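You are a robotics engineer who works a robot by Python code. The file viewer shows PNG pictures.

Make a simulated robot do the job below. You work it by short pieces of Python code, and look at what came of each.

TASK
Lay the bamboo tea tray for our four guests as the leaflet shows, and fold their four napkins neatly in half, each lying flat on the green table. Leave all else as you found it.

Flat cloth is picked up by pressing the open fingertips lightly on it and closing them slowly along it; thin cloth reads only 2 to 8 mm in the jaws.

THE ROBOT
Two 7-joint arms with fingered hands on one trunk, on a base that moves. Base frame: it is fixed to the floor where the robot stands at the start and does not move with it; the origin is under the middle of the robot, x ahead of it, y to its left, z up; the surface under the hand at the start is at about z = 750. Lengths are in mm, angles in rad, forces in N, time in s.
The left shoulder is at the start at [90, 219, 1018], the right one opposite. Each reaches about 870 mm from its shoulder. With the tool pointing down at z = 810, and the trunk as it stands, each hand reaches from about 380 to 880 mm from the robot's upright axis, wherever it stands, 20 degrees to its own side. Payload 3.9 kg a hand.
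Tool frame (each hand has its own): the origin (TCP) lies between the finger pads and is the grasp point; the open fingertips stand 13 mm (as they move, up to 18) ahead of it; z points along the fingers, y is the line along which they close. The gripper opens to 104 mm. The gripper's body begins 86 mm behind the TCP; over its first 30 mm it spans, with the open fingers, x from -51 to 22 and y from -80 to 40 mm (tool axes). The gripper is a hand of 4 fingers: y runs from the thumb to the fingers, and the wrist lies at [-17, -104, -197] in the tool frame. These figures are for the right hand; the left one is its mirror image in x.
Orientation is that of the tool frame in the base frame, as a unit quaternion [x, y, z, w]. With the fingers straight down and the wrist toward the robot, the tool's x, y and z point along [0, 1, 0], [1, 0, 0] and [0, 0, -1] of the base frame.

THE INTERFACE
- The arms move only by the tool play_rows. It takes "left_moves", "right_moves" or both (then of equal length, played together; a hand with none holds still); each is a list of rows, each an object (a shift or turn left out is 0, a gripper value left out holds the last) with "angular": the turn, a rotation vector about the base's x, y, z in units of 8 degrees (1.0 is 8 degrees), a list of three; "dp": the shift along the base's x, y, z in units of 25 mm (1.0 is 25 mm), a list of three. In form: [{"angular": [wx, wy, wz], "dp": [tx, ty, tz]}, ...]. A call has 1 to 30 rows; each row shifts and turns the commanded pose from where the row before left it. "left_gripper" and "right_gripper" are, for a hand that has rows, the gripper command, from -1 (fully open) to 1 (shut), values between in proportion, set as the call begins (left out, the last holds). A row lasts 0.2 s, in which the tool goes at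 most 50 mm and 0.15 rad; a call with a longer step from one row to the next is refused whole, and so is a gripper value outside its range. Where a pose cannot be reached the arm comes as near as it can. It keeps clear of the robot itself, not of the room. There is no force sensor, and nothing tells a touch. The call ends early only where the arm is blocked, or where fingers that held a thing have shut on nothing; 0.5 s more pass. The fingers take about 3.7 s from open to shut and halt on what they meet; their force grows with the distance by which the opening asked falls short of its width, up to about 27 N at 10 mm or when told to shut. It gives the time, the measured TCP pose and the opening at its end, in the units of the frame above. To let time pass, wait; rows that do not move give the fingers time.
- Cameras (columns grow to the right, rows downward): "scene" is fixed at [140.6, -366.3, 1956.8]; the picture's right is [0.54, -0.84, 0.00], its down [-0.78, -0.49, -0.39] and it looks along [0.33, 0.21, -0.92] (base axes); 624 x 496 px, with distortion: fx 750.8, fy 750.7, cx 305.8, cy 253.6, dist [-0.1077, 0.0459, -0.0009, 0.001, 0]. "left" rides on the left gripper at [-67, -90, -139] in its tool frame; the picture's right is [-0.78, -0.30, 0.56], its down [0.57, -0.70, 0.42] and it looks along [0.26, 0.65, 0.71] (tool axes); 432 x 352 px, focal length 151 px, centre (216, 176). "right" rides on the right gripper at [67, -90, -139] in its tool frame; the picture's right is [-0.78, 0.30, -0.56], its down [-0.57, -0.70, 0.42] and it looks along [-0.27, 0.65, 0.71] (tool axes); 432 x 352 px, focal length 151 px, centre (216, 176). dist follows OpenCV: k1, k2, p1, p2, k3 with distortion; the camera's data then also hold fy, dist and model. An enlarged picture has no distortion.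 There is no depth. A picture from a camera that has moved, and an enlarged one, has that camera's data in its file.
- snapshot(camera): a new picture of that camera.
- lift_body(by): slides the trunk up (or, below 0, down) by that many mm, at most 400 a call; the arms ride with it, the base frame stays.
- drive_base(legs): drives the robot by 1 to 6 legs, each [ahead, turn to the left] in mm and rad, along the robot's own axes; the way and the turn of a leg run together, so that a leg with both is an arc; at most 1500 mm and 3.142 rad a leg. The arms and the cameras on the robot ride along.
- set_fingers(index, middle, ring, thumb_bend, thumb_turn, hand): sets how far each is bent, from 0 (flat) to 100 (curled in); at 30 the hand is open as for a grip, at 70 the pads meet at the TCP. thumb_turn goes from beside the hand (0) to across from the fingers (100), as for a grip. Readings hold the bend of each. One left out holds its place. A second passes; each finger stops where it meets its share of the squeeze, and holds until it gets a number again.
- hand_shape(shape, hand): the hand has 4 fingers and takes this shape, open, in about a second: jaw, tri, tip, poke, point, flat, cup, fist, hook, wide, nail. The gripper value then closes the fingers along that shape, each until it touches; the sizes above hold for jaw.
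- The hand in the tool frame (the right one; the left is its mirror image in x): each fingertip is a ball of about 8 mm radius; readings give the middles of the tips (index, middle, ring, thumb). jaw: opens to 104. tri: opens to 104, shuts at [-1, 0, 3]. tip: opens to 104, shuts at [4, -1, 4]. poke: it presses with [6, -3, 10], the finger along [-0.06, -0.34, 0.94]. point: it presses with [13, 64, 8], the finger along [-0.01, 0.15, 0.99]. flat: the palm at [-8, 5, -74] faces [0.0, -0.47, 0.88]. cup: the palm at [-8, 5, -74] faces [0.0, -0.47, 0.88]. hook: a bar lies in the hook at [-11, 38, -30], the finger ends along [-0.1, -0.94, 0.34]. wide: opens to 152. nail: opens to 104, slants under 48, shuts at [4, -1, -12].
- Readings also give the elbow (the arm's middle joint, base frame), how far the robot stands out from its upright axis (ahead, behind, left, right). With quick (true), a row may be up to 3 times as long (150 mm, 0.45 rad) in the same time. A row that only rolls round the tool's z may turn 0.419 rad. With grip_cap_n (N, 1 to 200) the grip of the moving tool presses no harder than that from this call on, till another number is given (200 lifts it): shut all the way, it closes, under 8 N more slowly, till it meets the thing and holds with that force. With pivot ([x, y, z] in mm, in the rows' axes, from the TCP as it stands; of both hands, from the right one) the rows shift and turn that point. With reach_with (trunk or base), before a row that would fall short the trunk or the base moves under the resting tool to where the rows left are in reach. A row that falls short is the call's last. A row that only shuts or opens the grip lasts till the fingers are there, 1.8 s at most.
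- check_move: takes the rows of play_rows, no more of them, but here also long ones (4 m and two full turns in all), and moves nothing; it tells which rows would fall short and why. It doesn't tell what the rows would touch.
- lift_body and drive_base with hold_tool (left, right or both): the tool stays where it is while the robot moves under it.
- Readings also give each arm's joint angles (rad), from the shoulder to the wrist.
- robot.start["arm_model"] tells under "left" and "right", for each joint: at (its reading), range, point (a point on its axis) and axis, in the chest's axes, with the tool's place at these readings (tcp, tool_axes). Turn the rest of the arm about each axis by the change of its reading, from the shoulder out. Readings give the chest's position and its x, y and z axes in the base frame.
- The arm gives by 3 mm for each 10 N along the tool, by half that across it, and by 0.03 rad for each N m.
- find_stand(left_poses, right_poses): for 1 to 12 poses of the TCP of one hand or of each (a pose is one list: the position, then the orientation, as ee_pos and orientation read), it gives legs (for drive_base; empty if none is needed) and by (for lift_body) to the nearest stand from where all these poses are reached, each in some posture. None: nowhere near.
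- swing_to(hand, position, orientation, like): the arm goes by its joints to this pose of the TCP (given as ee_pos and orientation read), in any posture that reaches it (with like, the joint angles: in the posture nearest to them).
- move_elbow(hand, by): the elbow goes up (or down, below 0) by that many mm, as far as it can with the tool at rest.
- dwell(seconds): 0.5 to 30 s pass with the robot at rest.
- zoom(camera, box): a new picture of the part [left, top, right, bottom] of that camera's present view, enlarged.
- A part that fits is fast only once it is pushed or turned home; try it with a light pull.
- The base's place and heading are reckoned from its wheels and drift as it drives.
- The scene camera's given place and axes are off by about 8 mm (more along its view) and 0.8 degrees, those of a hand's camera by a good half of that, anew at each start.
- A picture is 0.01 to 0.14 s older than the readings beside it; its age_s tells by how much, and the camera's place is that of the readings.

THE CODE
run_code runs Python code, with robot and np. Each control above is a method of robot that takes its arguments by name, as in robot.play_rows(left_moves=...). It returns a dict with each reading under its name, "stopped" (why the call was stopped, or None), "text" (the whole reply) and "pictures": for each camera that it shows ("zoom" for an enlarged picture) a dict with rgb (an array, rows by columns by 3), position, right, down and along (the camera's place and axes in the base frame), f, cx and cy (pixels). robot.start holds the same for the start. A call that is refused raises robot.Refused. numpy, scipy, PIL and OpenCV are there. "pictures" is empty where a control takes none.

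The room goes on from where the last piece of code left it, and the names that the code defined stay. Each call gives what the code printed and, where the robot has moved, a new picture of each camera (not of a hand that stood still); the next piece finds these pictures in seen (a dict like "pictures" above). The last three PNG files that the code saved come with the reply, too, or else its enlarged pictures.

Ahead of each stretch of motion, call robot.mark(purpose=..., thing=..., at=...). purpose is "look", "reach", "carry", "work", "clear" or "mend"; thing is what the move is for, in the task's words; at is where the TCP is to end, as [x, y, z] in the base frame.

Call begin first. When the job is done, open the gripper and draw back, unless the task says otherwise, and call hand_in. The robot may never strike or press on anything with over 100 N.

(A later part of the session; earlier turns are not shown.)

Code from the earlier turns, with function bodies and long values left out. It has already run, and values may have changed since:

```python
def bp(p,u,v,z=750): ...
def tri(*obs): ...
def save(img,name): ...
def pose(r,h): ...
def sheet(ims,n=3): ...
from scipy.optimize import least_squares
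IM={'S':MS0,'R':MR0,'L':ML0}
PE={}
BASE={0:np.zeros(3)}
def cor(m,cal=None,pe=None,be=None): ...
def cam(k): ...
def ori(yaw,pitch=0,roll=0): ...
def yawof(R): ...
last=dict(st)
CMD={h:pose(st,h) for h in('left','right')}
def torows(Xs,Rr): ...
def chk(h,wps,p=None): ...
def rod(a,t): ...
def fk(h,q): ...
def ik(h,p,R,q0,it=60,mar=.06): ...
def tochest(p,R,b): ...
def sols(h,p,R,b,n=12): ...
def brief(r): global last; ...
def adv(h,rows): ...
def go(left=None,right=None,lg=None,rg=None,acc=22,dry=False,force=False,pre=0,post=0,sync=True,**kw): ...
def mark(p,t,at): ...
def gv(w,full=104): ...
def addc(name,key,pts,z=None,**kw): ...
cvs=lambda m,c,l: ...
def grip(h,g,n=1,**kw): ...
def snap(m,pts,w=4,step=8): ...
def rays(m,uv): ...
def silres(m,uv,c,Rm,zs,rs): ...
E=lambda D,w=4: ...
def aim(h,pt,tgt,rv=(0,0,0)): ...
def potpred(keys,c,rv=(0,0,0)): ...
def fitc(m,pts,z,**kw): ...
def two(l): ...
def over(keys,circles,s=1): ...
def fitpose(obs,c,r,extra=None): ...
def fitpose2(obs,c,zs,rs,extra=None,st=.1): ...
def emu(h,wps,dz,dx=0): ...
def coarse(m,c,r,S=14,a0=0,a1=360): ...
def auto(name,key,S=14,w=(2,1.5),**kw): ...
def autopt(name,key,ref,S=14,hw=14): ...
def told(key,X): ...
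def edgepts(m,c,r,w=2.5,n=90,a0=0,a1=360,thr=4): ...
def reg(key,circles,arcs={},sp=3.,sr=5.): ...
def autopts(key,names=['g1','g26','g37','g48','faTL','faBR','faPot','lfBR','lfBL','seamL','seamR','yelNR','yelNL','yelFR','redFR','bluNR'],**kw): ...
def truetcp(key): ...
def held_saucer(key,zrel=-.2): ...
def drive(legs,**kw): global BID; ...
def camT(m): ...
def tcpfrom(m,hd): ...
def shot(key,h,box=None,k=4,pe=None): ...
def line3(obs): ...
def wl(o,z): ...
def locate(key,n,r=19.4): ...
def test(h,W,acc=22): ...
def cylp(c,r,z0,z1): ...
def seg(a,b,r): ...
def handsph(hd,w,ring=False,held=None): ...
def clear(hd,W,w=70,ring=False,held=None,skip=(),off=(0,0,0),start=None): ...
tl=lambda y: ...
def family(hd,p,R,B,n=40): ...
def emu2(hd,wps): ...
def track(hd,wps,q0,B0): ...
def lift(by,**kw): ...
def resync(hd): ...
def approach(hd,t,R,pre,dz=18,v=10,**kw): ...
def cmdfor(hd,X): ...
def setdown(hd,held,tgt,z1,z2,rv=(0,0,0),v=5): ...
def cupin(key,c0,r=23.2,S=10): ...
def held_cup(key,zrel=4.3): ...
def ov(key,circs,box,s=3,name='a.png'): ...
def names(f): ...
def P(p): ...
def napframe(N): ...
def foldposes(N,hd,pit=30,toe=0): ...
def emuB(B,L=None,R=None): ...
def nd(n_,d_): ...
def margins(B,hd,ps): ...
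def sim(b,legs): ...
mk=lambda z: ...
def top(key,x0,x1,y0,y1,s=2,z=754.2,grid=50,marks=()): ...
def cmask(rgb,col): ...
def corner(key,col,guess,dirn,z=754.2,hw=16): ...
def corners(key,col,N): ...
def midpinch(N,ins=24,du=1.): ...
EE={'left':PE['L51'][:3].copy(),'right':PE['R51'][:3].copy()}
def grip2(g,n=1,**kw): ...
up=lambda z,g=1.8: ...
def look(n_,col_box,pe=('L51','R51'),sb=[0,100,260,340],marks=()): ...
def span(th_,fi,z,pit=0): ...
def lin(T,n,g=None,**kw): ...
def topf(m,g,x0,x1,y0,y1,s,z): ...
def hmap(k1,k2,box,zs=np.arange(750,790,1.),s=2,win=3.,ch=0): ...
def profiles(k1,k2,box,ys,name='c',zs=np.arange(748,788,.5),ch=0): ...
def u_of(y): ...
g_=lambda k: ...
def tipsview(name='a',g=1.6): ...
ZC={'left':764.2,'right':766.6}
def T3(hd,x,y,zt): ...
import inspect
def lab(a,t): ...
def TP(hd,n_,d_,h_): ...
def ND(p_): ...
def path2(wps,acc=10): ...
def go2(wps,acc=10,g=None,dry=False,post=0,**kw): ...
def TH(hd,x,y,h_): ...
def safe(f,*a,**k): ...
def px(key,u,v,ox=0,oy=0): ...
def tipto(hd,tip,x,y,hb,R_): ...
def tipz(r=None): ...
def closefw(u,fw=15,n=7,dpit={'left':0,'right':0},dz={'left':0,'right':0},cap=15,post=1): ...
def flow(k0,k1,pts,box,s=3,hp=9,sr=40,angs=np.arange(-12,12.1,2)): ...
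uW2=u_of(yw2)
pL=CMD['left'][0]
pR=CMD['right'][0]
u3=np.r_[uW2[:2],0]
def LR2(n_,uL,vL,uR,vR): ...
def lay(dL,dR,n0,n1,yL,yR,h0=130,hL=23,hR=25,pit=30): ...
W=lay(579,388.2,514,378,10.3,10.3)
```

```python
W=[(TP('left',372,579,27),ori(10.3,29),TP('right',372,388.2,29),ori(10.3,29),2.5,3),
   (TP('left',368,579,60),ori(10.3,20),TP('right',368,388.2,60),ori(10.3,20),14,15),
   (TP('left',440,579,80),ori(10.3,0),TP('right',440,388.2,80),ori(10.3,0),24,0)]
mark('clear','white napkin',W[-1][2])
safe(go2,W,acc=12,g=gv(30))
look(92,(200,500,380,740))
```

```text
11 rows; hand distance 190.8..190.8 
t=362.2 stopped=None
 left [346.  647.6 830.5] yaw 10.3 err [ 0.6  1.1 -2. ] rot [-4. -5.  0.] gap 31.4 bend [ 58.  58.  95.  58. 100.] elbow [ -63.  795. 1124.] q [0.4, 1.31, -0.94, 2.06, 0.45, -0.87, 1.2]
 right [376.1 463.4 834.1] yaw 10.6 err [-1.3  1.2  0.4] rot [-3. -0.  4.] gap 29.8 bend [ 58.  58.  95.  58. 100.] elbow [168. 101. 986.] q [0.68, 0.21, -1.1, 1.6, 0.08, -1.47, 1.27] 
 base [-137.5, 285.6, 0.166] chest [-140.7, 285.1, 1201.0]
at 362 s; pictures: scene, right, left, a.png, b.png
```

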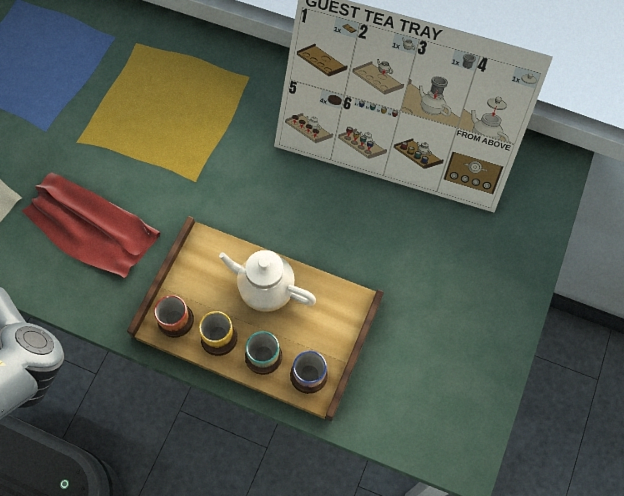

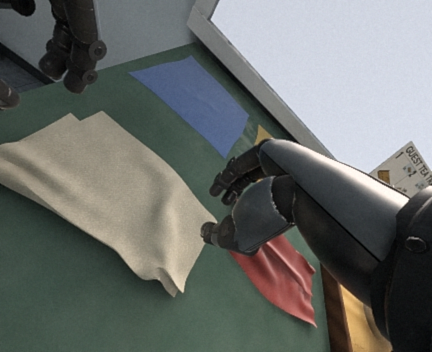

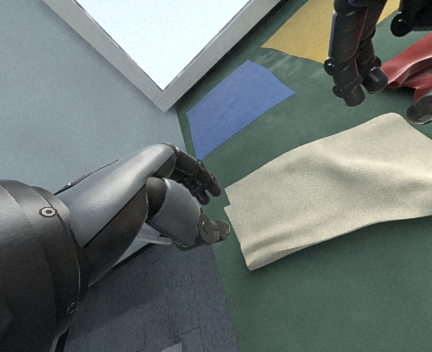

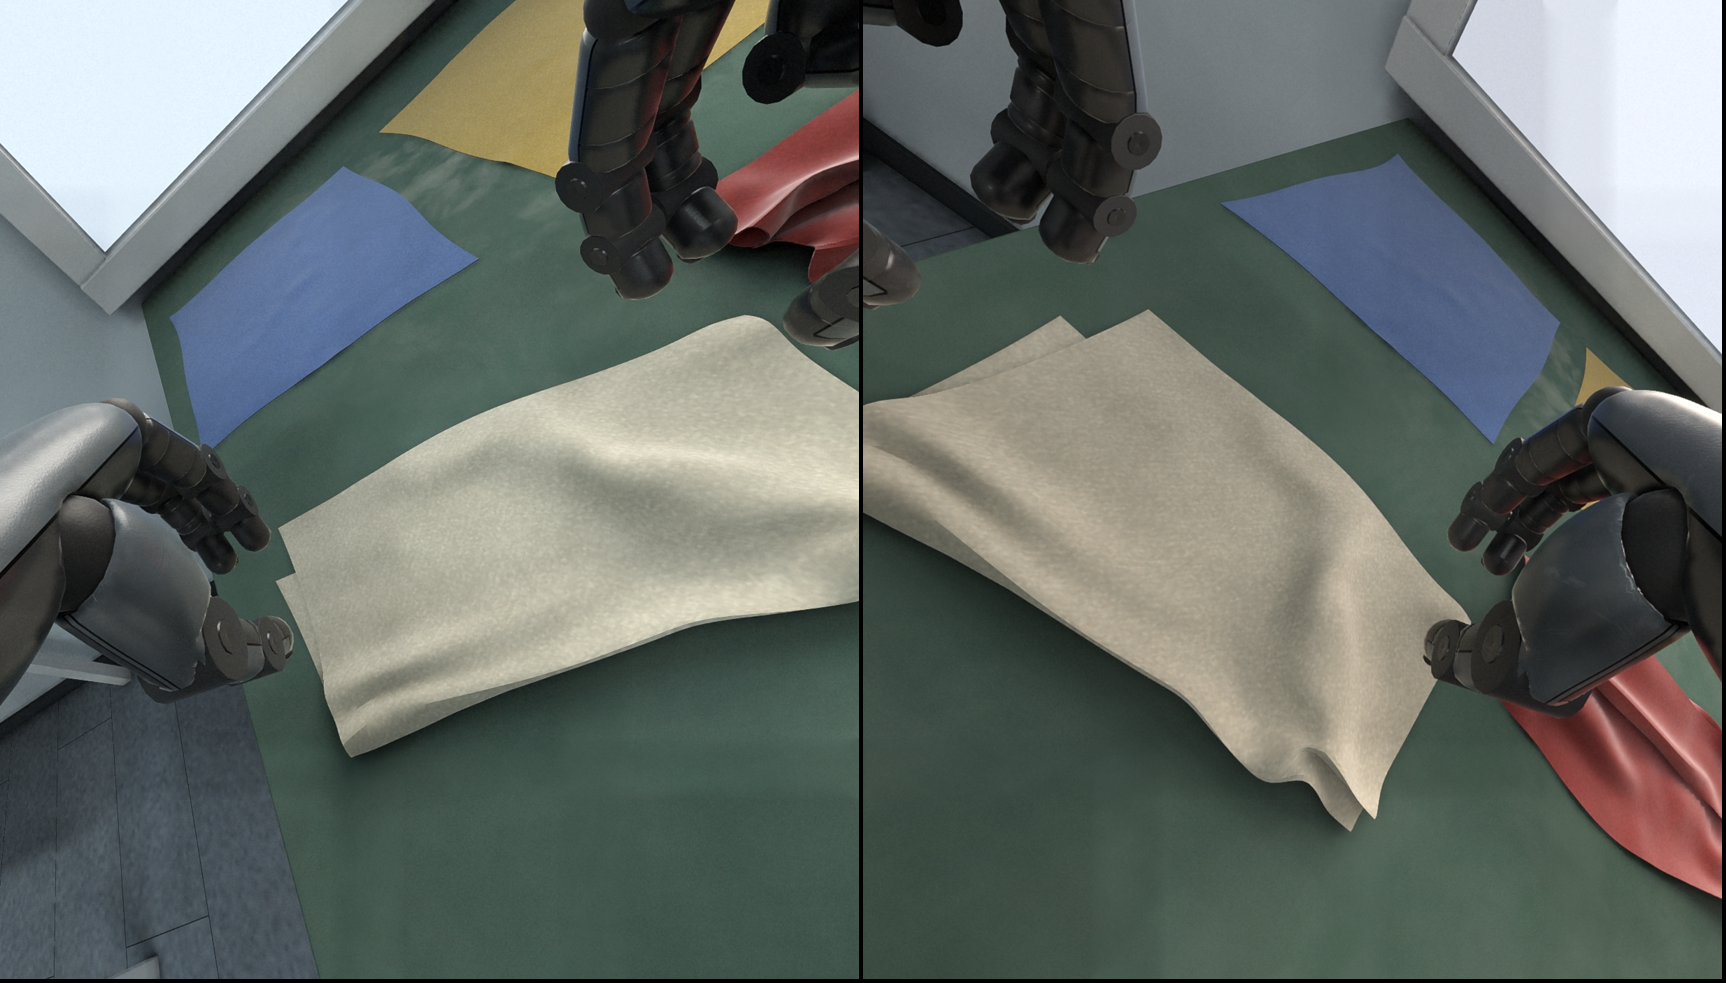

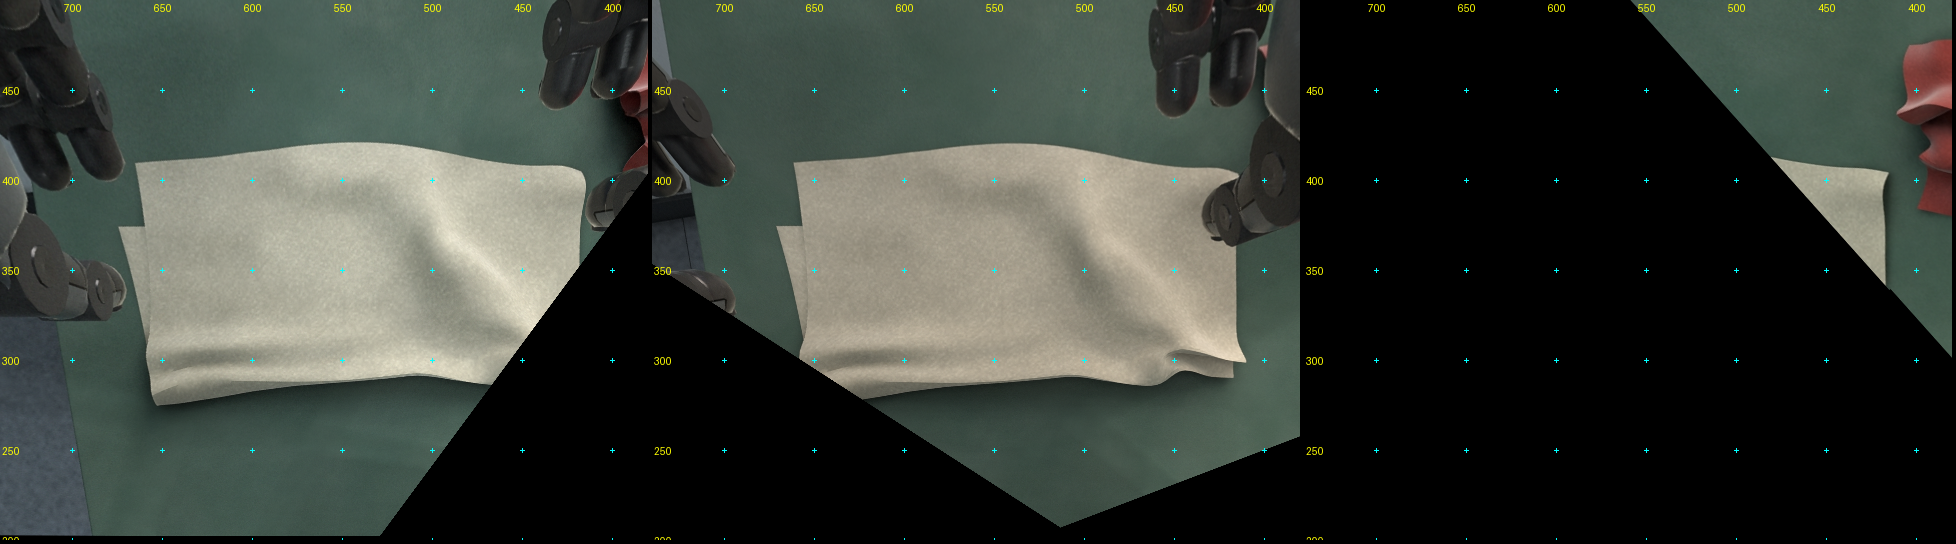

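```python
def sfix(n_,pts,name=None):
    """shift the right camera so that table points match those of the left view"""
    pass
def relpose(n_,box,s=2):
    a=top('L%d'%n_,*box,s,grid=0).astype(np.float32).mean(2);b=top('R%d'%n_,*box,s,grid=0).astype(np.float32).mean(2);return a,b
def LRpx(n_,uL,vL,uR,vR): return np.array([500+uL/.7,vL/.7]),np.array([(uR-863)/.7,vR/.7])
def fitR(n_,pairs,known={}):
    """refit both hand cameras on points lying on the table"""
    kL,kR='L%d'%n_,'R%d'%n_;p0=np.r_[PE[kL],PE[kR]]
    def f(x):
        cl=cor(IM[kL],pe=x[:6],be=BASE.get(IM[kL].get('base',0)));cr=cor(IM[kR],pe=x[6:],be=BASE.get(IM[kR].get('base',0)));r=[(x-p0)/np.tile([2,2,1.5,5,5,5],2)]
        for i,q in enumerate(pairs):
            a,b=LRpx(n_,*q);A=bp(cl,*a,754.6);B=bp(cr,*b,754.6);d_=np.linalg.norm(A-cl['position'])/300
            r.append((A-B)[:2]/(.4*d_**2))
            if i in known: r.append(((A+B)[:2]/2-known[i])/(1.5*d_))
        return np.concatenate(r)
    o=least_squares(f,p0,loss='soft_l1');PE[kL],PE[kR]=o.x[:6],o.x[6:];print((o.x-p0).round(1),np.abs(f(o.x)[12:]).max().round(1))
fitR(92,[(277,580,1060,316),(278,528,1148,310),(478,260,1494,443),(344,167,1559,323),(170,317,1398,155),(380,132,1587,348)],{2:(538,472),3:(788,499),5:(797,455)})
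profiles('L92','R92',(265,425,410,670),[645,620,590,560,530,500,470,440],name='a',zs=np.arange(748,785,.5),ch=1)
```

```text
[-0.2 -2.4  1.   0.6  1.1  0.5  0.2  1.6 -0.3 -2.1 -6.4 -0.9] 2.5
at 362 s; pictures: a.png
```

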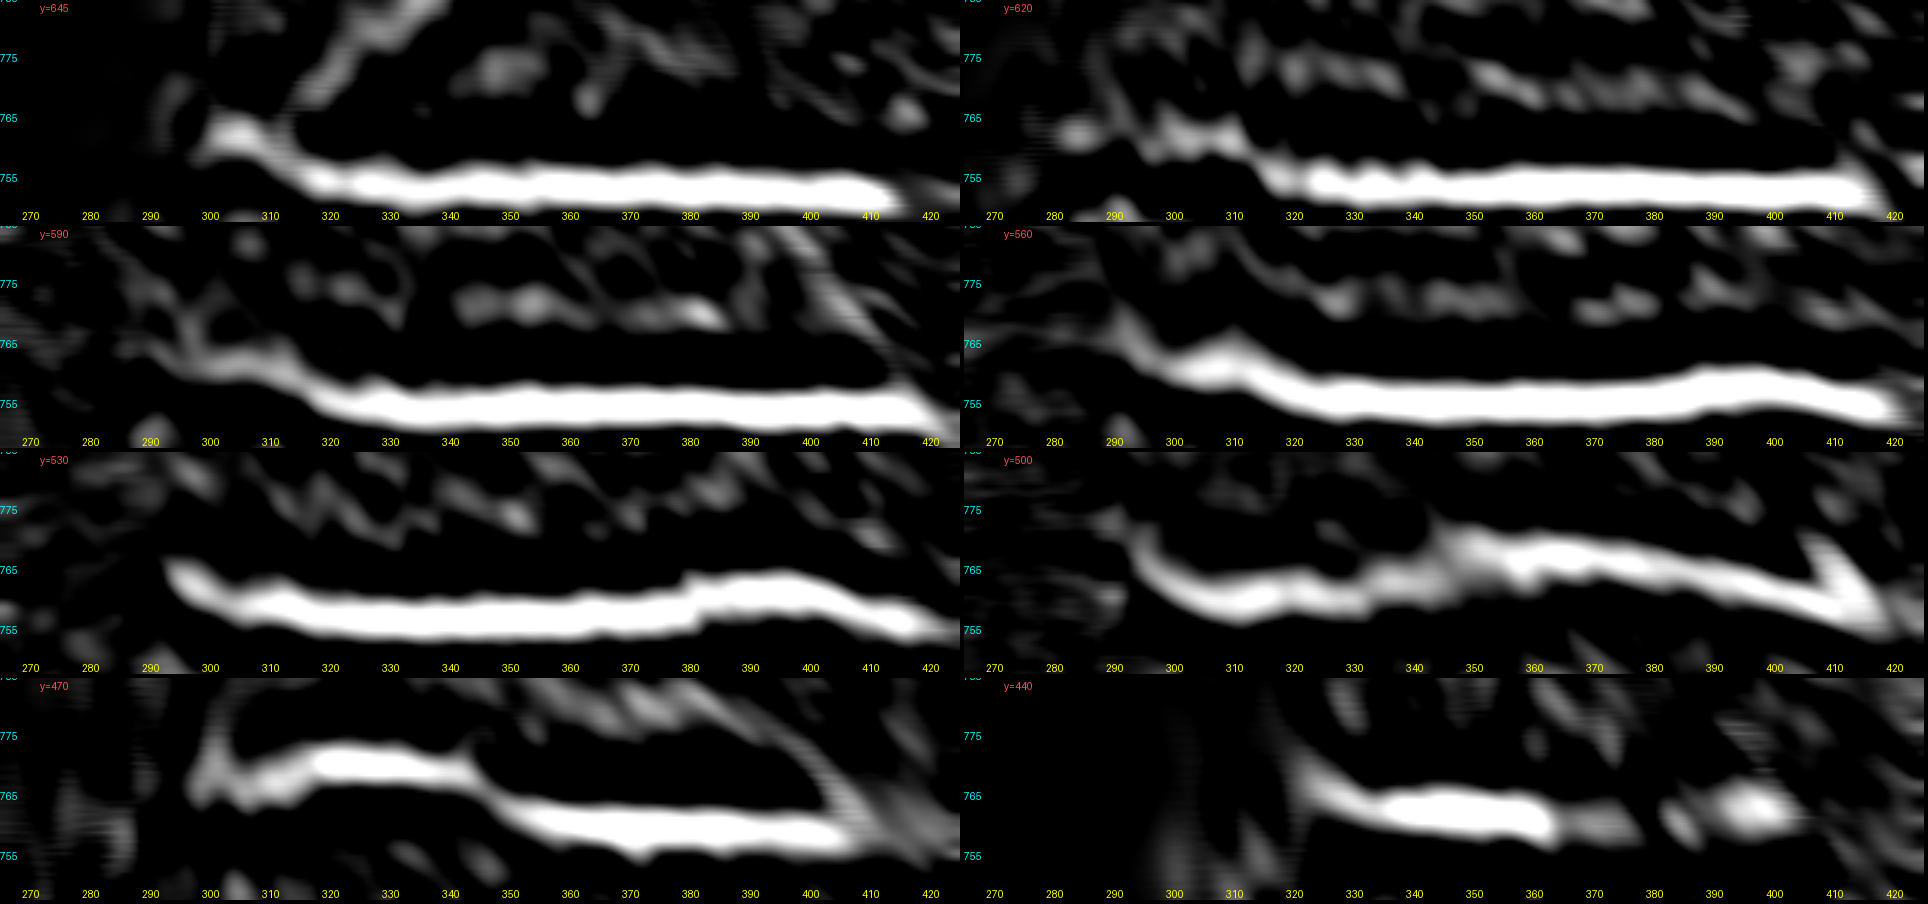

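```python
shot('Sf','scene',[0,170,60,230],k=6);shot('Rf','right',[140,200,240,310],pe='R92');shot('Lf','left',[350,100,432,170],pe='L92');shot('Rg','right',[0,95,130,200],pe='R92')
save(sheet([up(IM['Sf'],1.1),up(IM['Rf'],1.2),up(IM['Lf'],1.0),up(IM['Rg'],1.2)],2),'a')
```

```text
at 362 s; pictures: a.png
```

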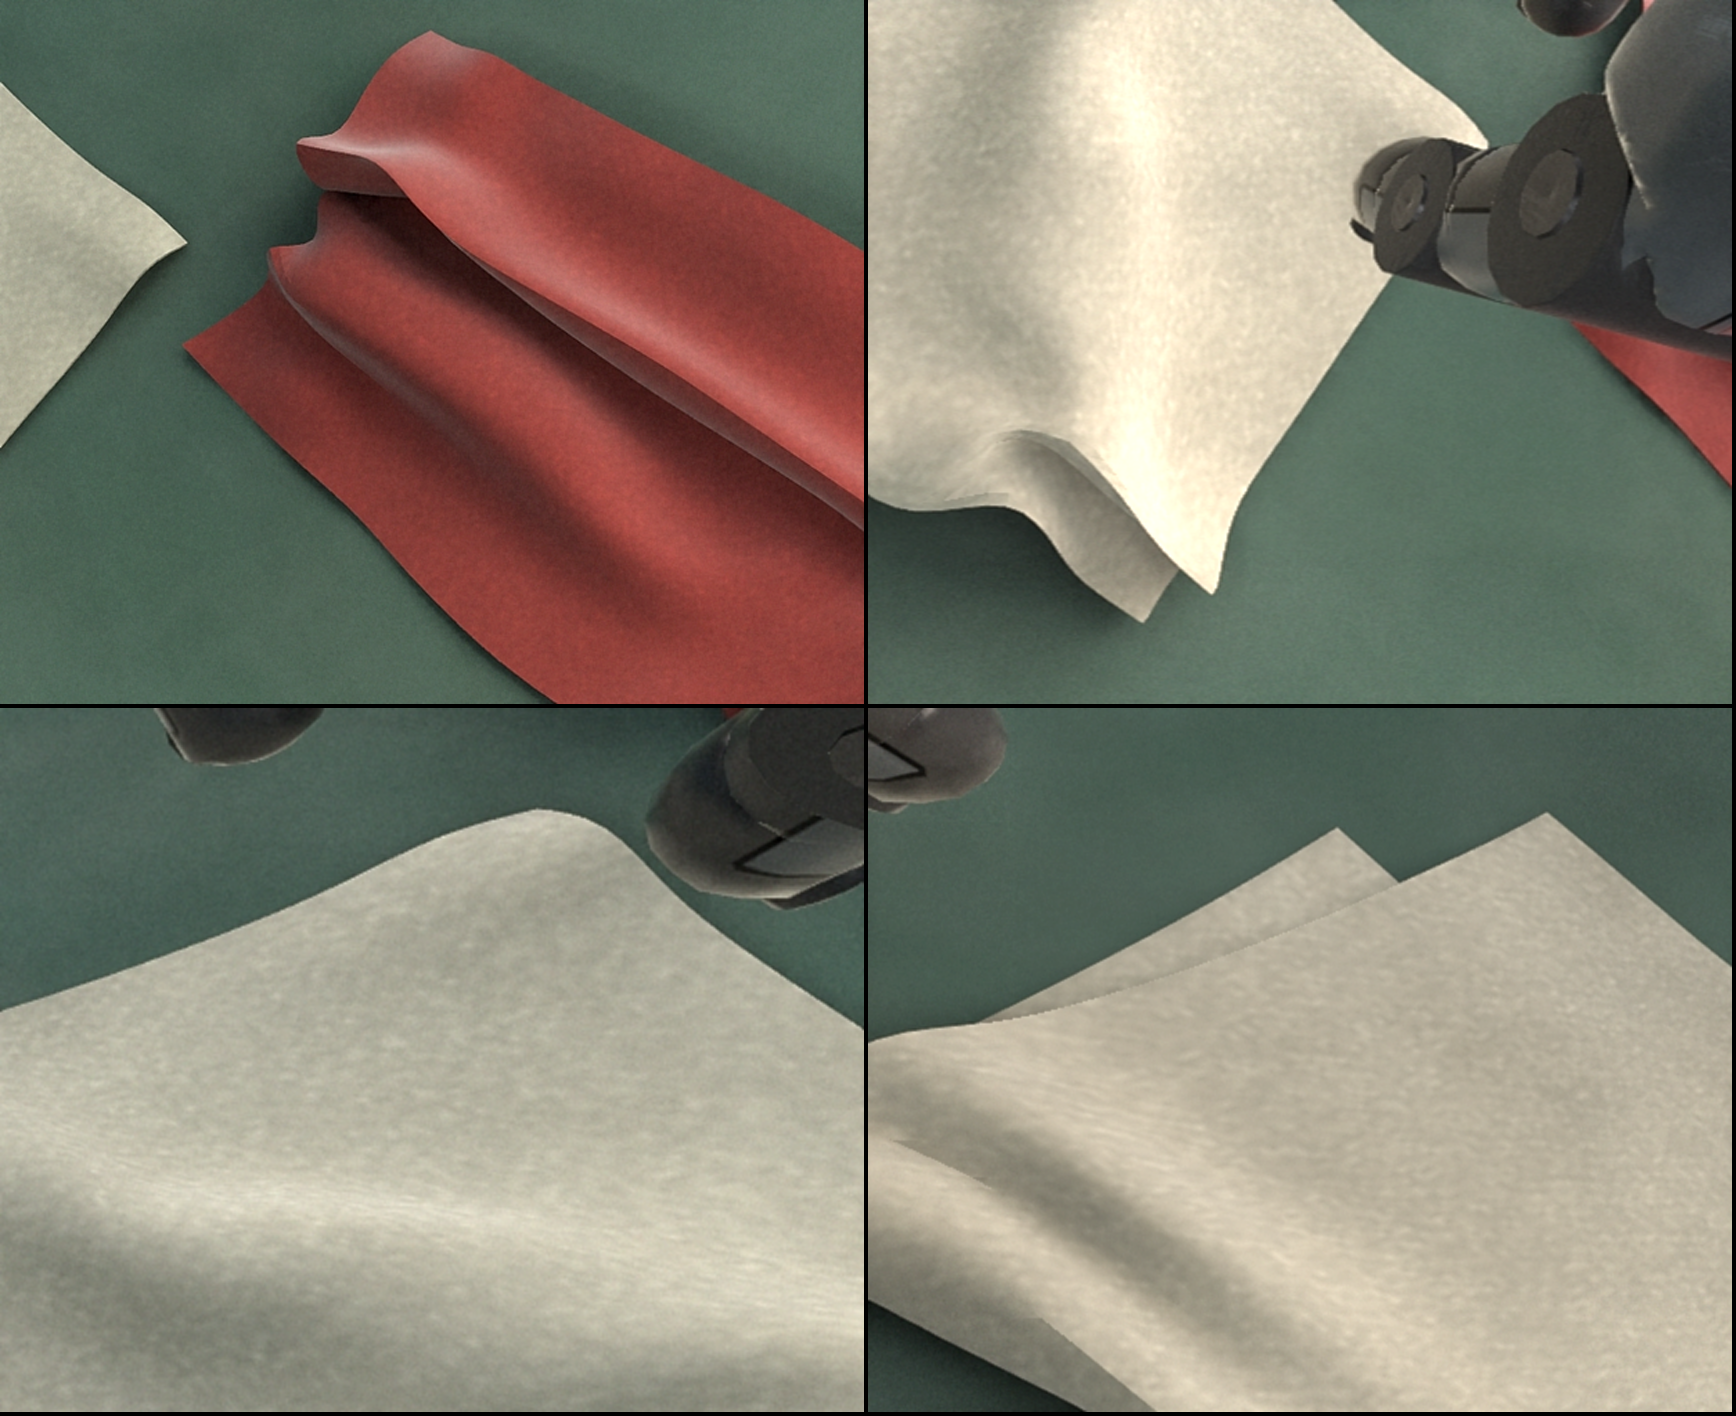

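```python
Rl=ori(6,6);tt=np.array([0,-23,3.]);
def thumbat(hd,x,y,R_,dz,tt,lay_=1):
    p_=np.array([x,y,0.])-R_.apply(tt)-EE[hd];p_[2]=ZC[hd]+.7*(lay_-1)-(R_.apply(tt)[2]+3)+dz+(2.1 if hd=='left' else -.1);return p_
Wl=[(thumbat('left',352,632,Rl,14,tt,2),Rl,22,6),(thumbat('left',352,632,Rl,3,tt,2),Rl,7,0),(thumbat('left',352,632,Rl,-1.2,tt,2),Rl,3,0)]
mark('mend','white napkin top layer',Wl[-1][0])
go(left=Wl,acc=12);tipz()
Wl=[(thumbat('left',322,636,Rl,-1.2,tt,2),Rl,6,0)]
go(left=Wl,acc=8);tipz()
look(93,(200,500,380,740),pe=('L92','R92'))
```

```text
7 rows
t=363.9 stopped=None
 left [385.  637.3 766.7] yaw 6.2 err [ 1.1  1.4 -1.5] rot [-1. -4.  3.] gap 31.4 bend [ 58.  58.  95.  58. 100.] elbow [ -44.  768. 1067.] q [0.39, 1.09, -1.0, 1.78, 0.19, -0.69, 1.22]
 right [376.3 462.6 833.8] yaw 10.6 err [-1.1  0.4  0.1] rot [-4.  1.  4.] gap 29.8 bend [ 58.  58.  95.  58. 100.] elbow [169. 100. 986.] q [0.68, 0.21, -1.1, 1.6, 0.08, -1.47, 1.27] 
 base [-137.4, 285.6, 0.166] chest [-140.4, 285.0, 1200.6]
left tips(index,middle,thumb) true [[399.6, 629.0, 766.7], [398.2, 648.6, 766.8], [351.4, 633.5, 762.9]]
right tips(index,middle,thumb) true [[387.8, 469.6, 830.1], [392.0, 450.6, 830.7], [343.8, 452.7, 831.3]]
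6 rows
t=365.6 stopped=None
 left [354.5 641.3 766.6] yaw 6.2 err [ 0.6  1.4 -1.6] rot [-3. -3.  3.] gap 31.4 bend [ 58.  58.  95.  58. 100.] elbow [ -70.  777. 1074.] q [0.29, 1.15, -0.97, 1.87, 0.13, -0.68, 1.26]
 right [376.3 462.8 833.8] yaw 10.6 err [-1.1  0.6  0.1] rot [-4.  1.  4.] gap 29.8 bend [ 58.  58.  95.  58. 100.] elbow [169. 100. 986.] q [0.68, 0.21, -1.1, 1.6, 0.08, -1.47, 1.27] 
 base [-137.4, 285.6, 0.166] chest [-140.5, 285.0, 1200.6]
left tips(index,middle,thumb) true [[369.1, 633.0, 766.5], [367.7, 652.6, 766.7], [320.9, 637.5, 762.8]]
right tips(index,middle,thumb) true [[387.8, 469.8, 830.1], [392.0, 450.8, 830.7], [343.8, 452.9, 831.3]]
at 366 s; pictures: scene, left, a.png, b.png
```

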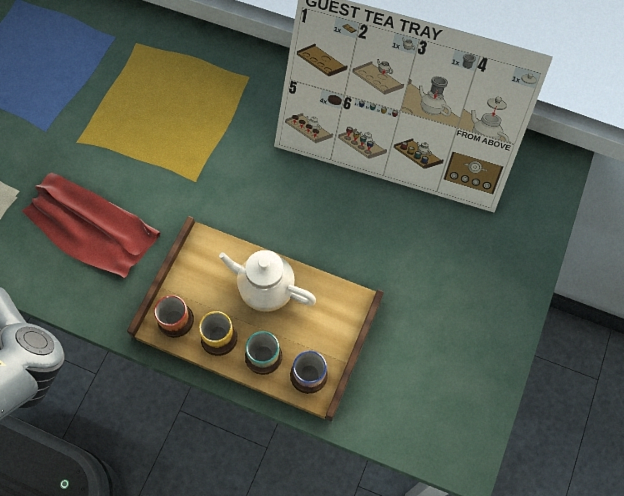

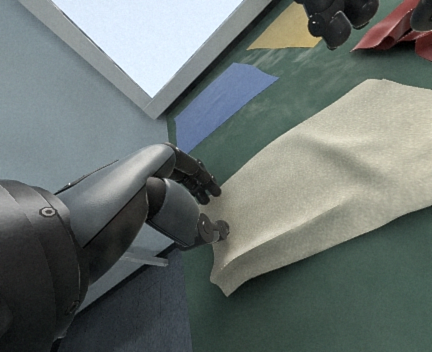

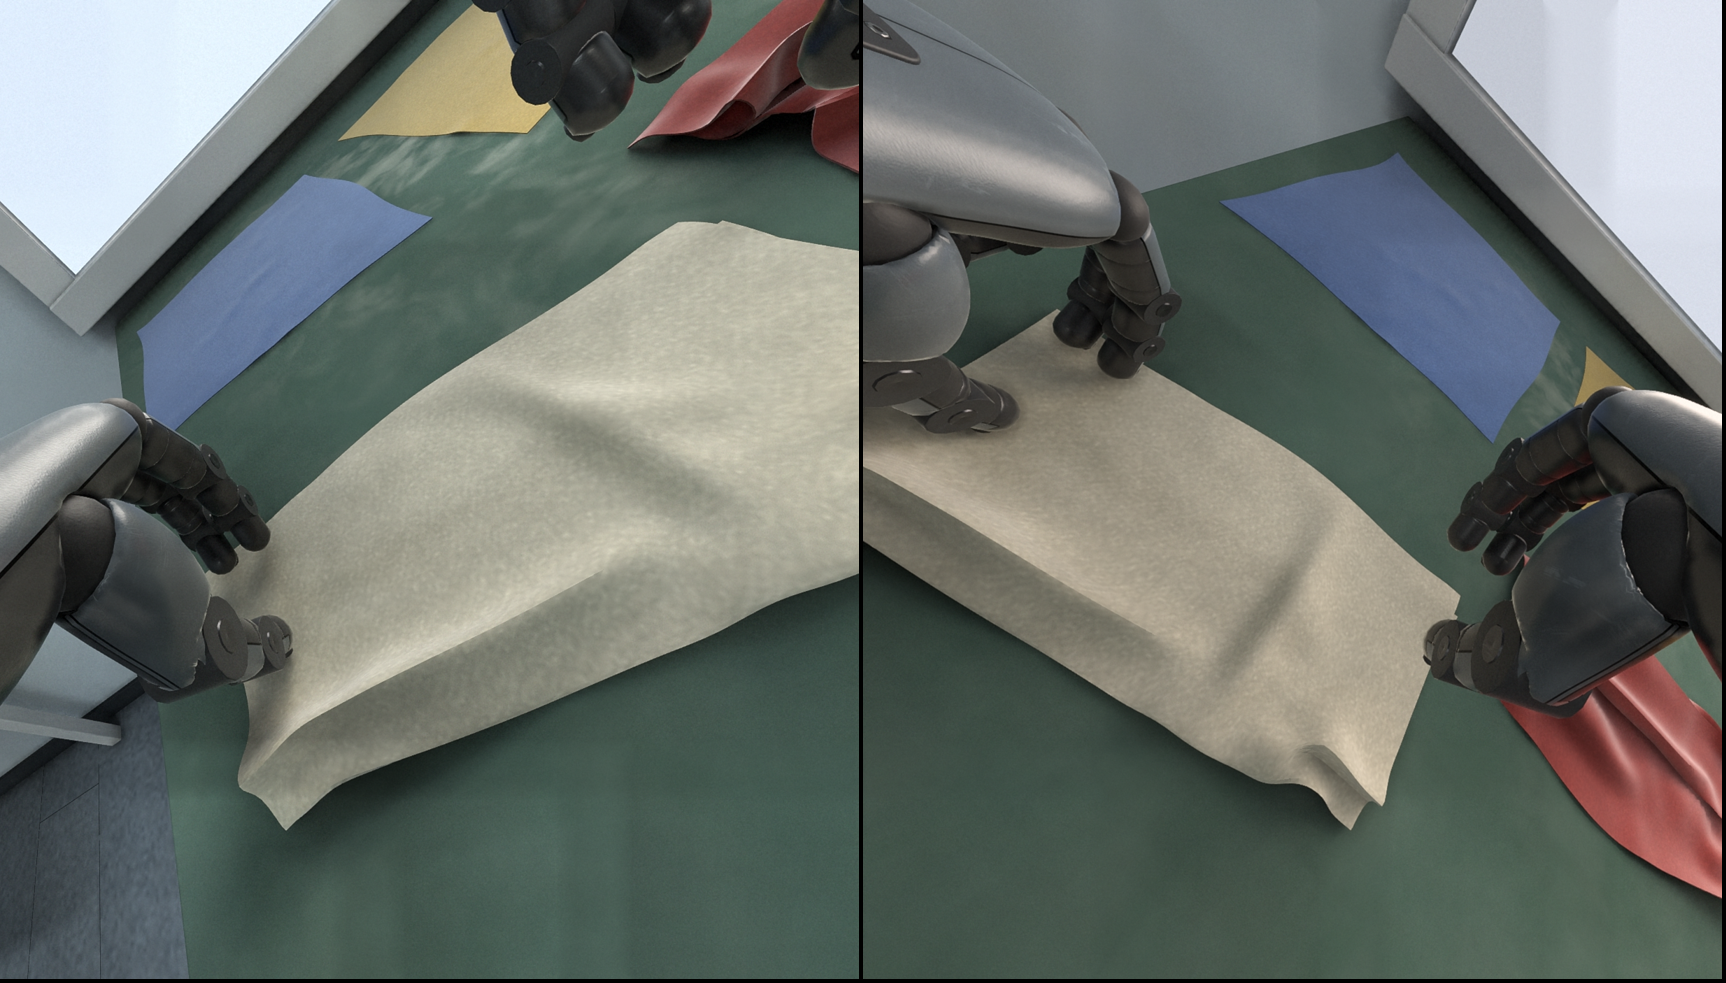

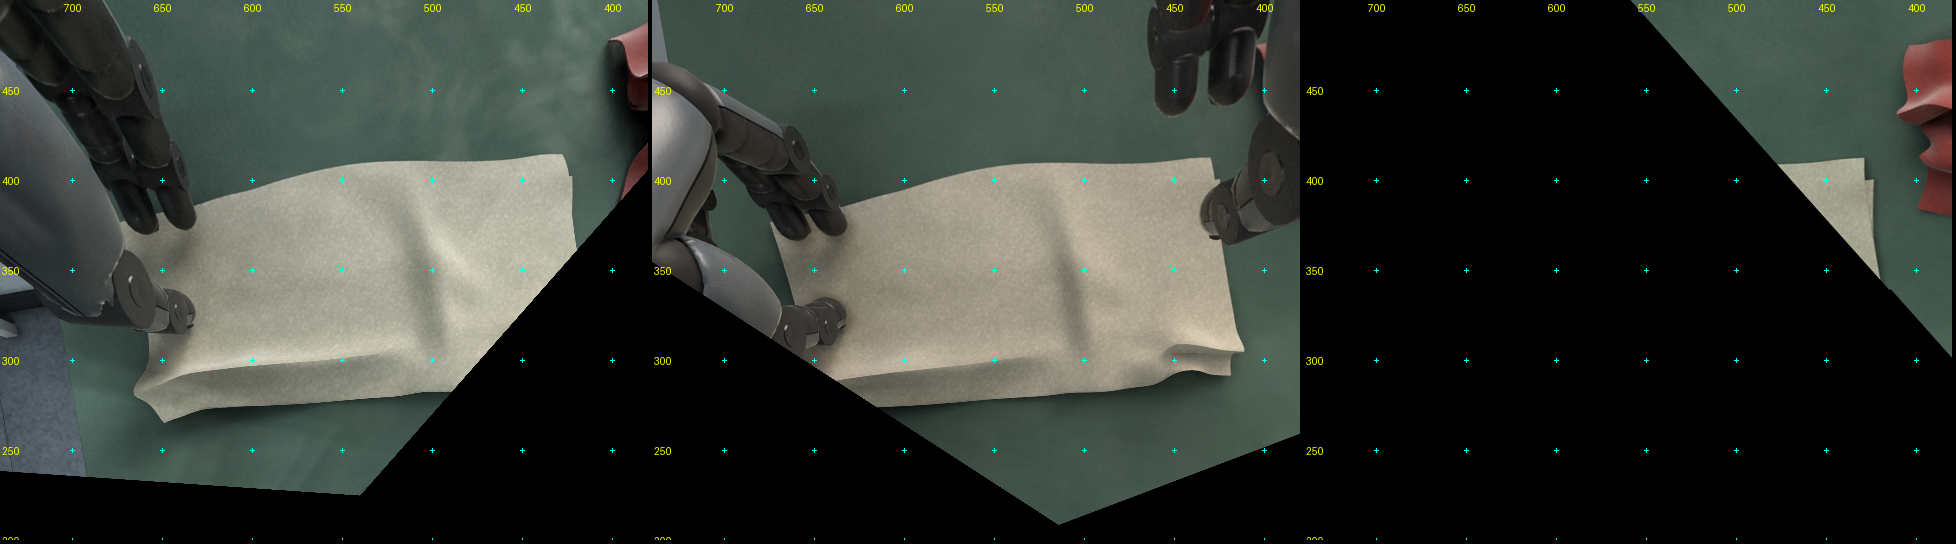

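```python
p0=CMD['left'][0].copy();u6=np.r_[u_of(6)[:2],0]
mark('work','smooth the white napkin fold',[*(p0-37*u6)[:2],766.5])
safe(lin,{'left':(np.r_[p0[:2],765.07+2.1],ori(6,-3.5))},2)
safe(lin,{'left':(np.r_[(p0-35.5*u6)[:2],764.4+2.1],ori(6,-.8))},13,g=-1);tipz()
look(94,(200,500,380,740),pe=('L92','R92'))
```

```text
t=366.4 stopped=None
 left [354.2 640.8 765.5] yaw 6.1 err [ 0.3  0.9 -1.7] rot [-4. -6.  2.] gap 31.4 bend [ 58.  58.  95.  58. 100.] elbow [ -40.  779. 1092.] q [0.45, 1.17, -1.05, 1.87, 0.46, -0.78, 1.1]
 right [376.3 462.6 833.9] yaw 10.6 err [-1.1  0.4  0.2] rot [-4.  1.  4.] gap 29.8 bend [ 58.  58.  95.  58. 100.] elbow [169. 100. 986.] q [0.68, 0.21, -1.1, 1.6, 0.08, -1.47, 1.27] 
 base [-137.4, 285.6, 0.166] chest [-140.7, 284.8, 1200.6]
left [[-9.3, 22.8, 4.3], [10.4, 23.6, 4.2], [30.2, -7.5, -54.3], [0.4, -24.7, 2.9]]
t=369.2 stopped=None
 left [319.5 636.6 764.4] yaw 6.2 err [ 0.9  0.4 -2.1] rot [-3. -1.  3.] gap 93.9 bend [31. 30. 95. 36. 98.] elbow [ -71.  787. 1098.] q [0.33, 1.24, -1.03, 1.97, 0.29, -0.74, 1.23]
 right [376.3 462.8 833.8] yaw 10.6 err [-1.1  0.6  0.1] rot [-4.  1.  4.] gap 29.8 bend [ 58.  58.  95.  58. 100.] elbow [168. 100. 986.] q [0.68, 0.21, -1.1, 1.6, 0.08, -1.47, 1.27] 
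 base [-137.4, 285.6, 0.166] chest [-140.5, 285.0, 1200.8]
left [[-11.8, 58.5, 3.2], [10.9, 60.6, 3.6], [30.2, -7.5, -54.3], [0.0, -60.2, 0.5]]
left tips(index,middle,thumb) true [[369.4, 629.6, 762.2], [369.1, 652.4, 761.7], [250.2, 628.6, 766.4]]
right tips(index,middle,thumb) true [[387.8, 469.8, 830.1], [392.0, 450.8, 830.7], [343.8, 452.9, 831.3]]
at 376 s; pictures: scene, left, a.png, b.png
```

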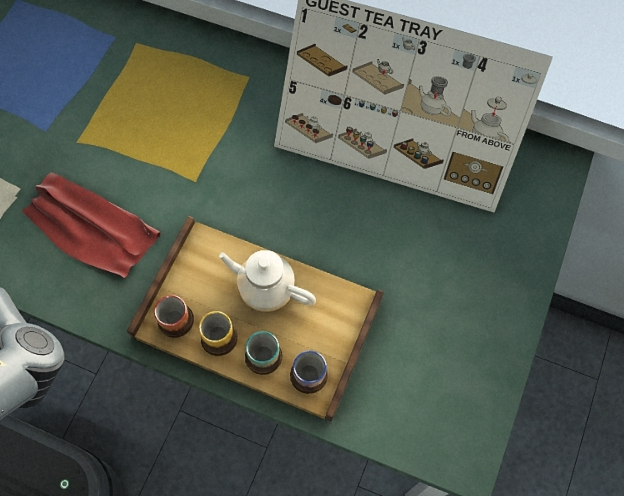

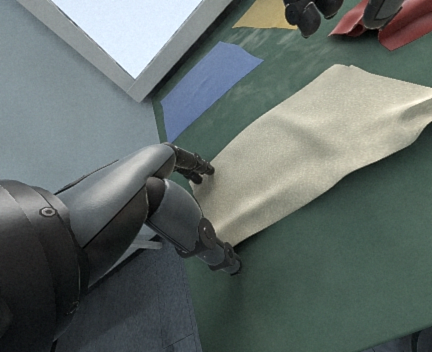

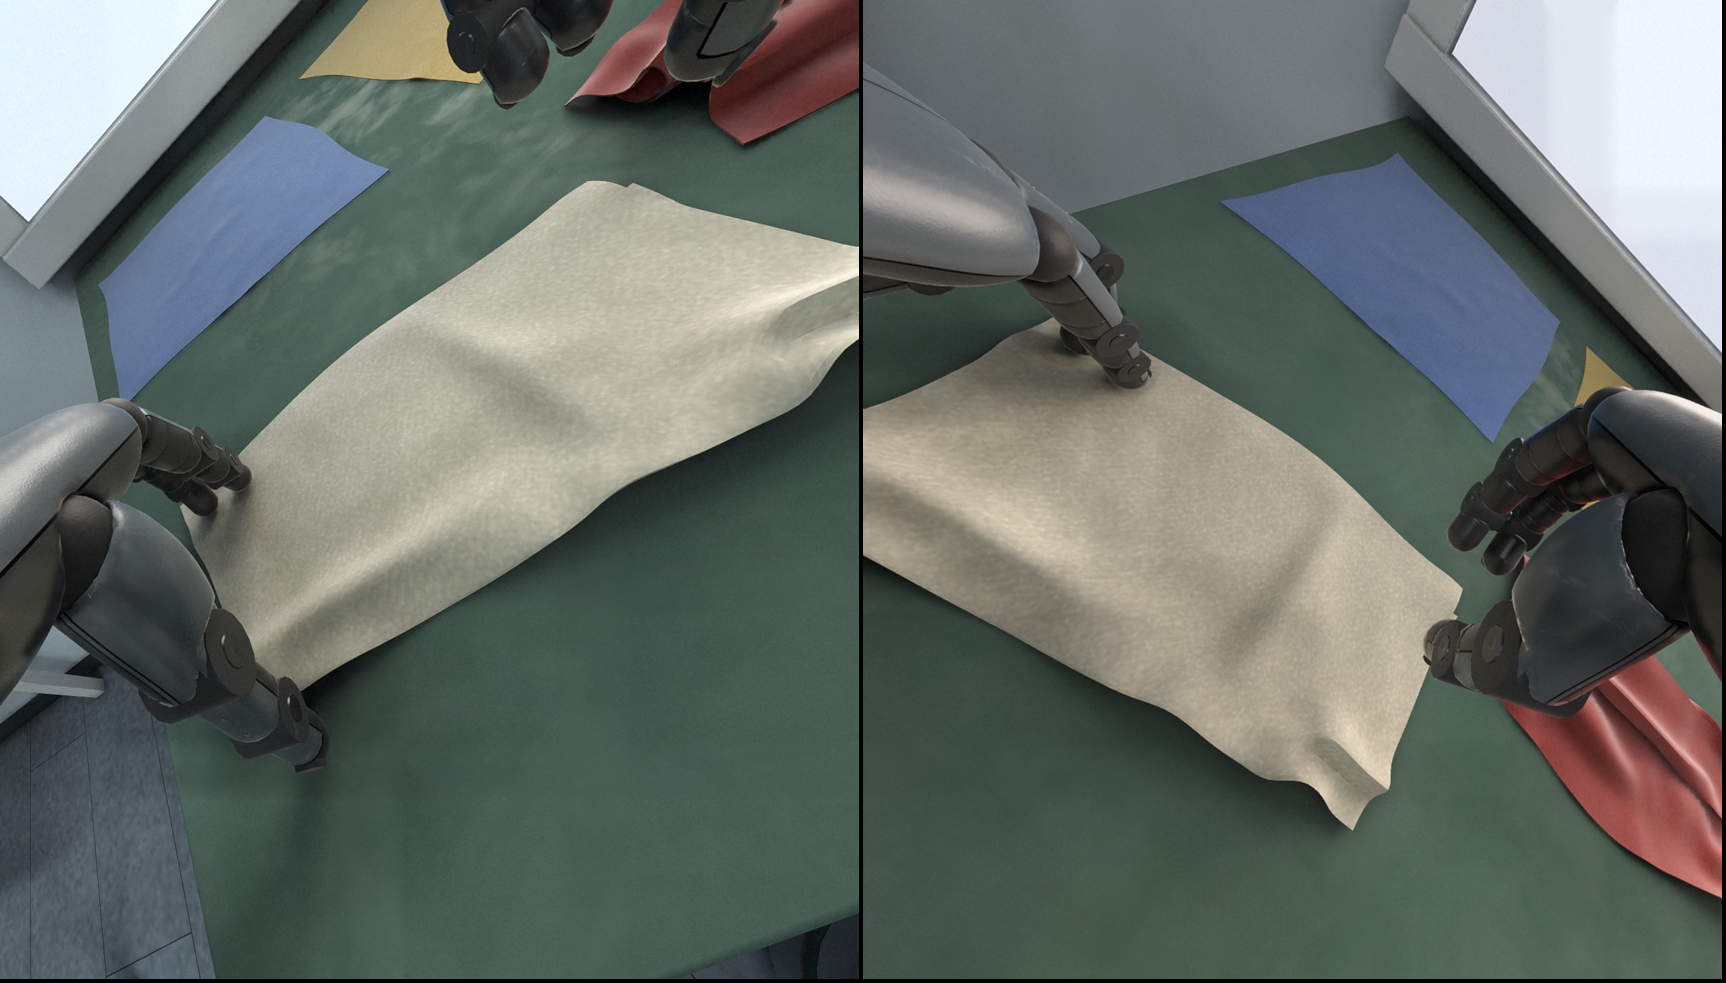

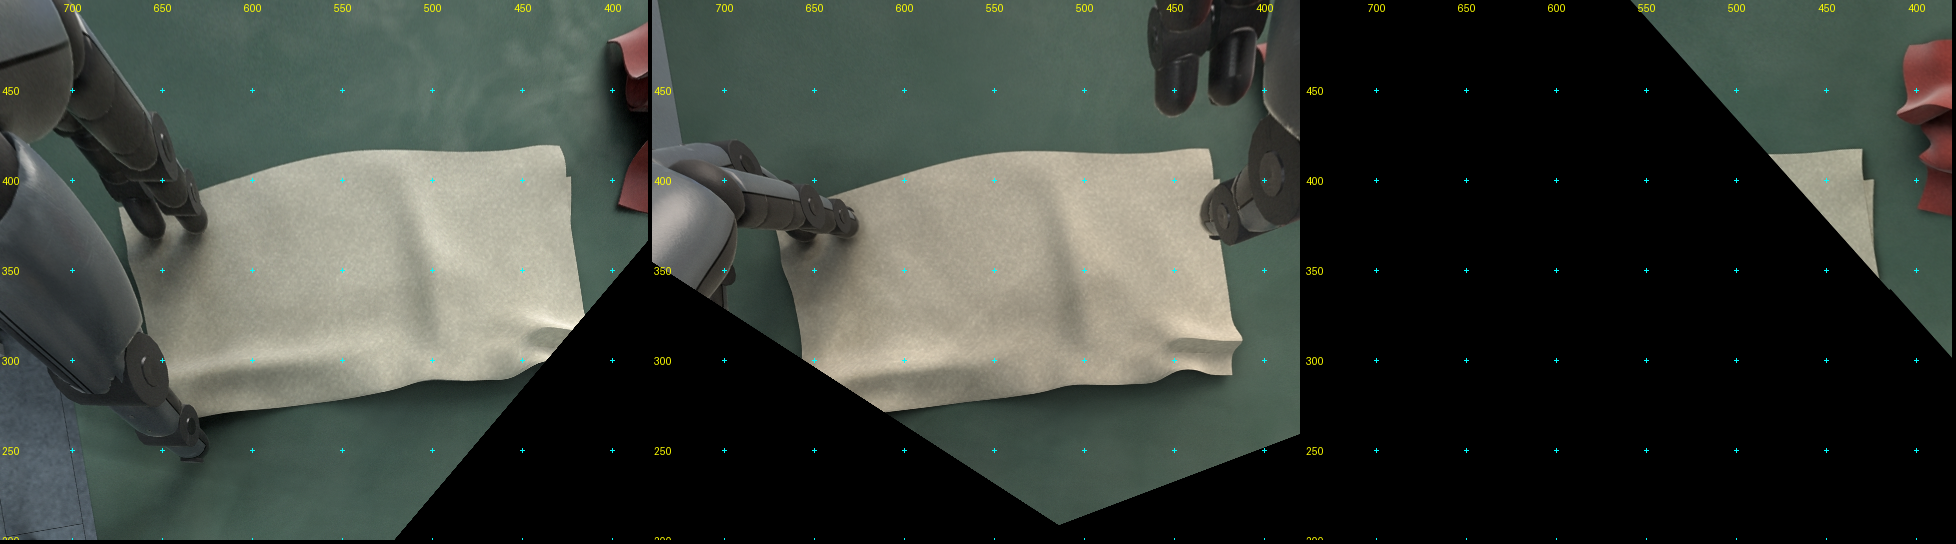

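```python
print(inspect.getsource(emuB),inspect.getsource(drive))
Wl=[(CMD['left'][0]+[0,0,22],CMD['left'][1],14,10),(TP('left',455,583,80),ori(10.3,0),24,0)]
mark('clear','white napkin',Wl[-1][0])
go(left=Wl,lg=gv(62),acc=14)
look(95,(200,500,380,740),pe=('L92','R92'))
profiles('L95','R95',(255,425,410,670),[645,620,590,560,530,500,470,440],name='c',zs=np.arange(748,785,.5),ch=1)
```

```text
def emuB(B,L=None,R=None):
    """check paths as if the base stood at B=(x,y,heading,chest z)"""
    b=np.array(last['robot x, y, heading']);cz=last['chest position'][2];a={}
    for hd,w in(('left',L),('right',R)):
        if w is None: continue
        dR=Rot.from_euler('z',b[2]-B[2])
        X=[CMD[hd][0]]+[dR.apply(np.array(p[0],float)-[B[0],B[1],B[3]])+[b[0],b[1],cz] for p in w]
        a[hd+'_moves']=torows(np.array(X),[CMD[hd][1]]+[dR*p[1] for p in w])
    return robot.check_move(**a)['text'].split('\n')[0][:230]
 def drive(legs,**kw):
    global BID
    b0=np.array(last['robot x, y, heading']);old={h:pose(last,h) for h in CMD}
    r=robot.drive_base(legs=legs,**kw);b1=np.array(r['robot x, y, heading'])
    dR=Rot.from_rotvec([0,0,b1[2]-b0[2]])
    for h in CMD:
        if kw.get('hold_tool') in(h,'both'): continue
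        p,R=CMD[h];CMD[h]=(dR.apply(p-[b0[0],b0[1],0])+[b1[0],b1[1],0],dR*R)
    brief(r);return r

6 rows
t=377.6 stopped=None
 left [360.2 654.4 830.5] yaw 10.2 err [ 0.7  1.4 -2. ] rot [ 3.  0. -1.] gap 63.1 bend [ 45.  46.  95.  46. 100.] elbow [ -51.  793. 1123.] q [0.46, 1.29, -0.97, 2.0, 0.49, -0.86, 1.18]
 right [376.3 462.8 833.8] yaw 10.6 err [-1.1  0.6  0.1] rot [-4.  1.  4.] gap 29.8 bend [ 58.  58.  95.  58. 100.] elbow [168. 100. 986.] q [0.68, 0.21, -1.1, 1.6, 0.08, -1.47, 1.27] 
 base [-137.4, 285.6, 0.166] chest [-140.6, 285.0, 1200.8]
at 378 s; pictures: scene, left, a.png, b.png
```

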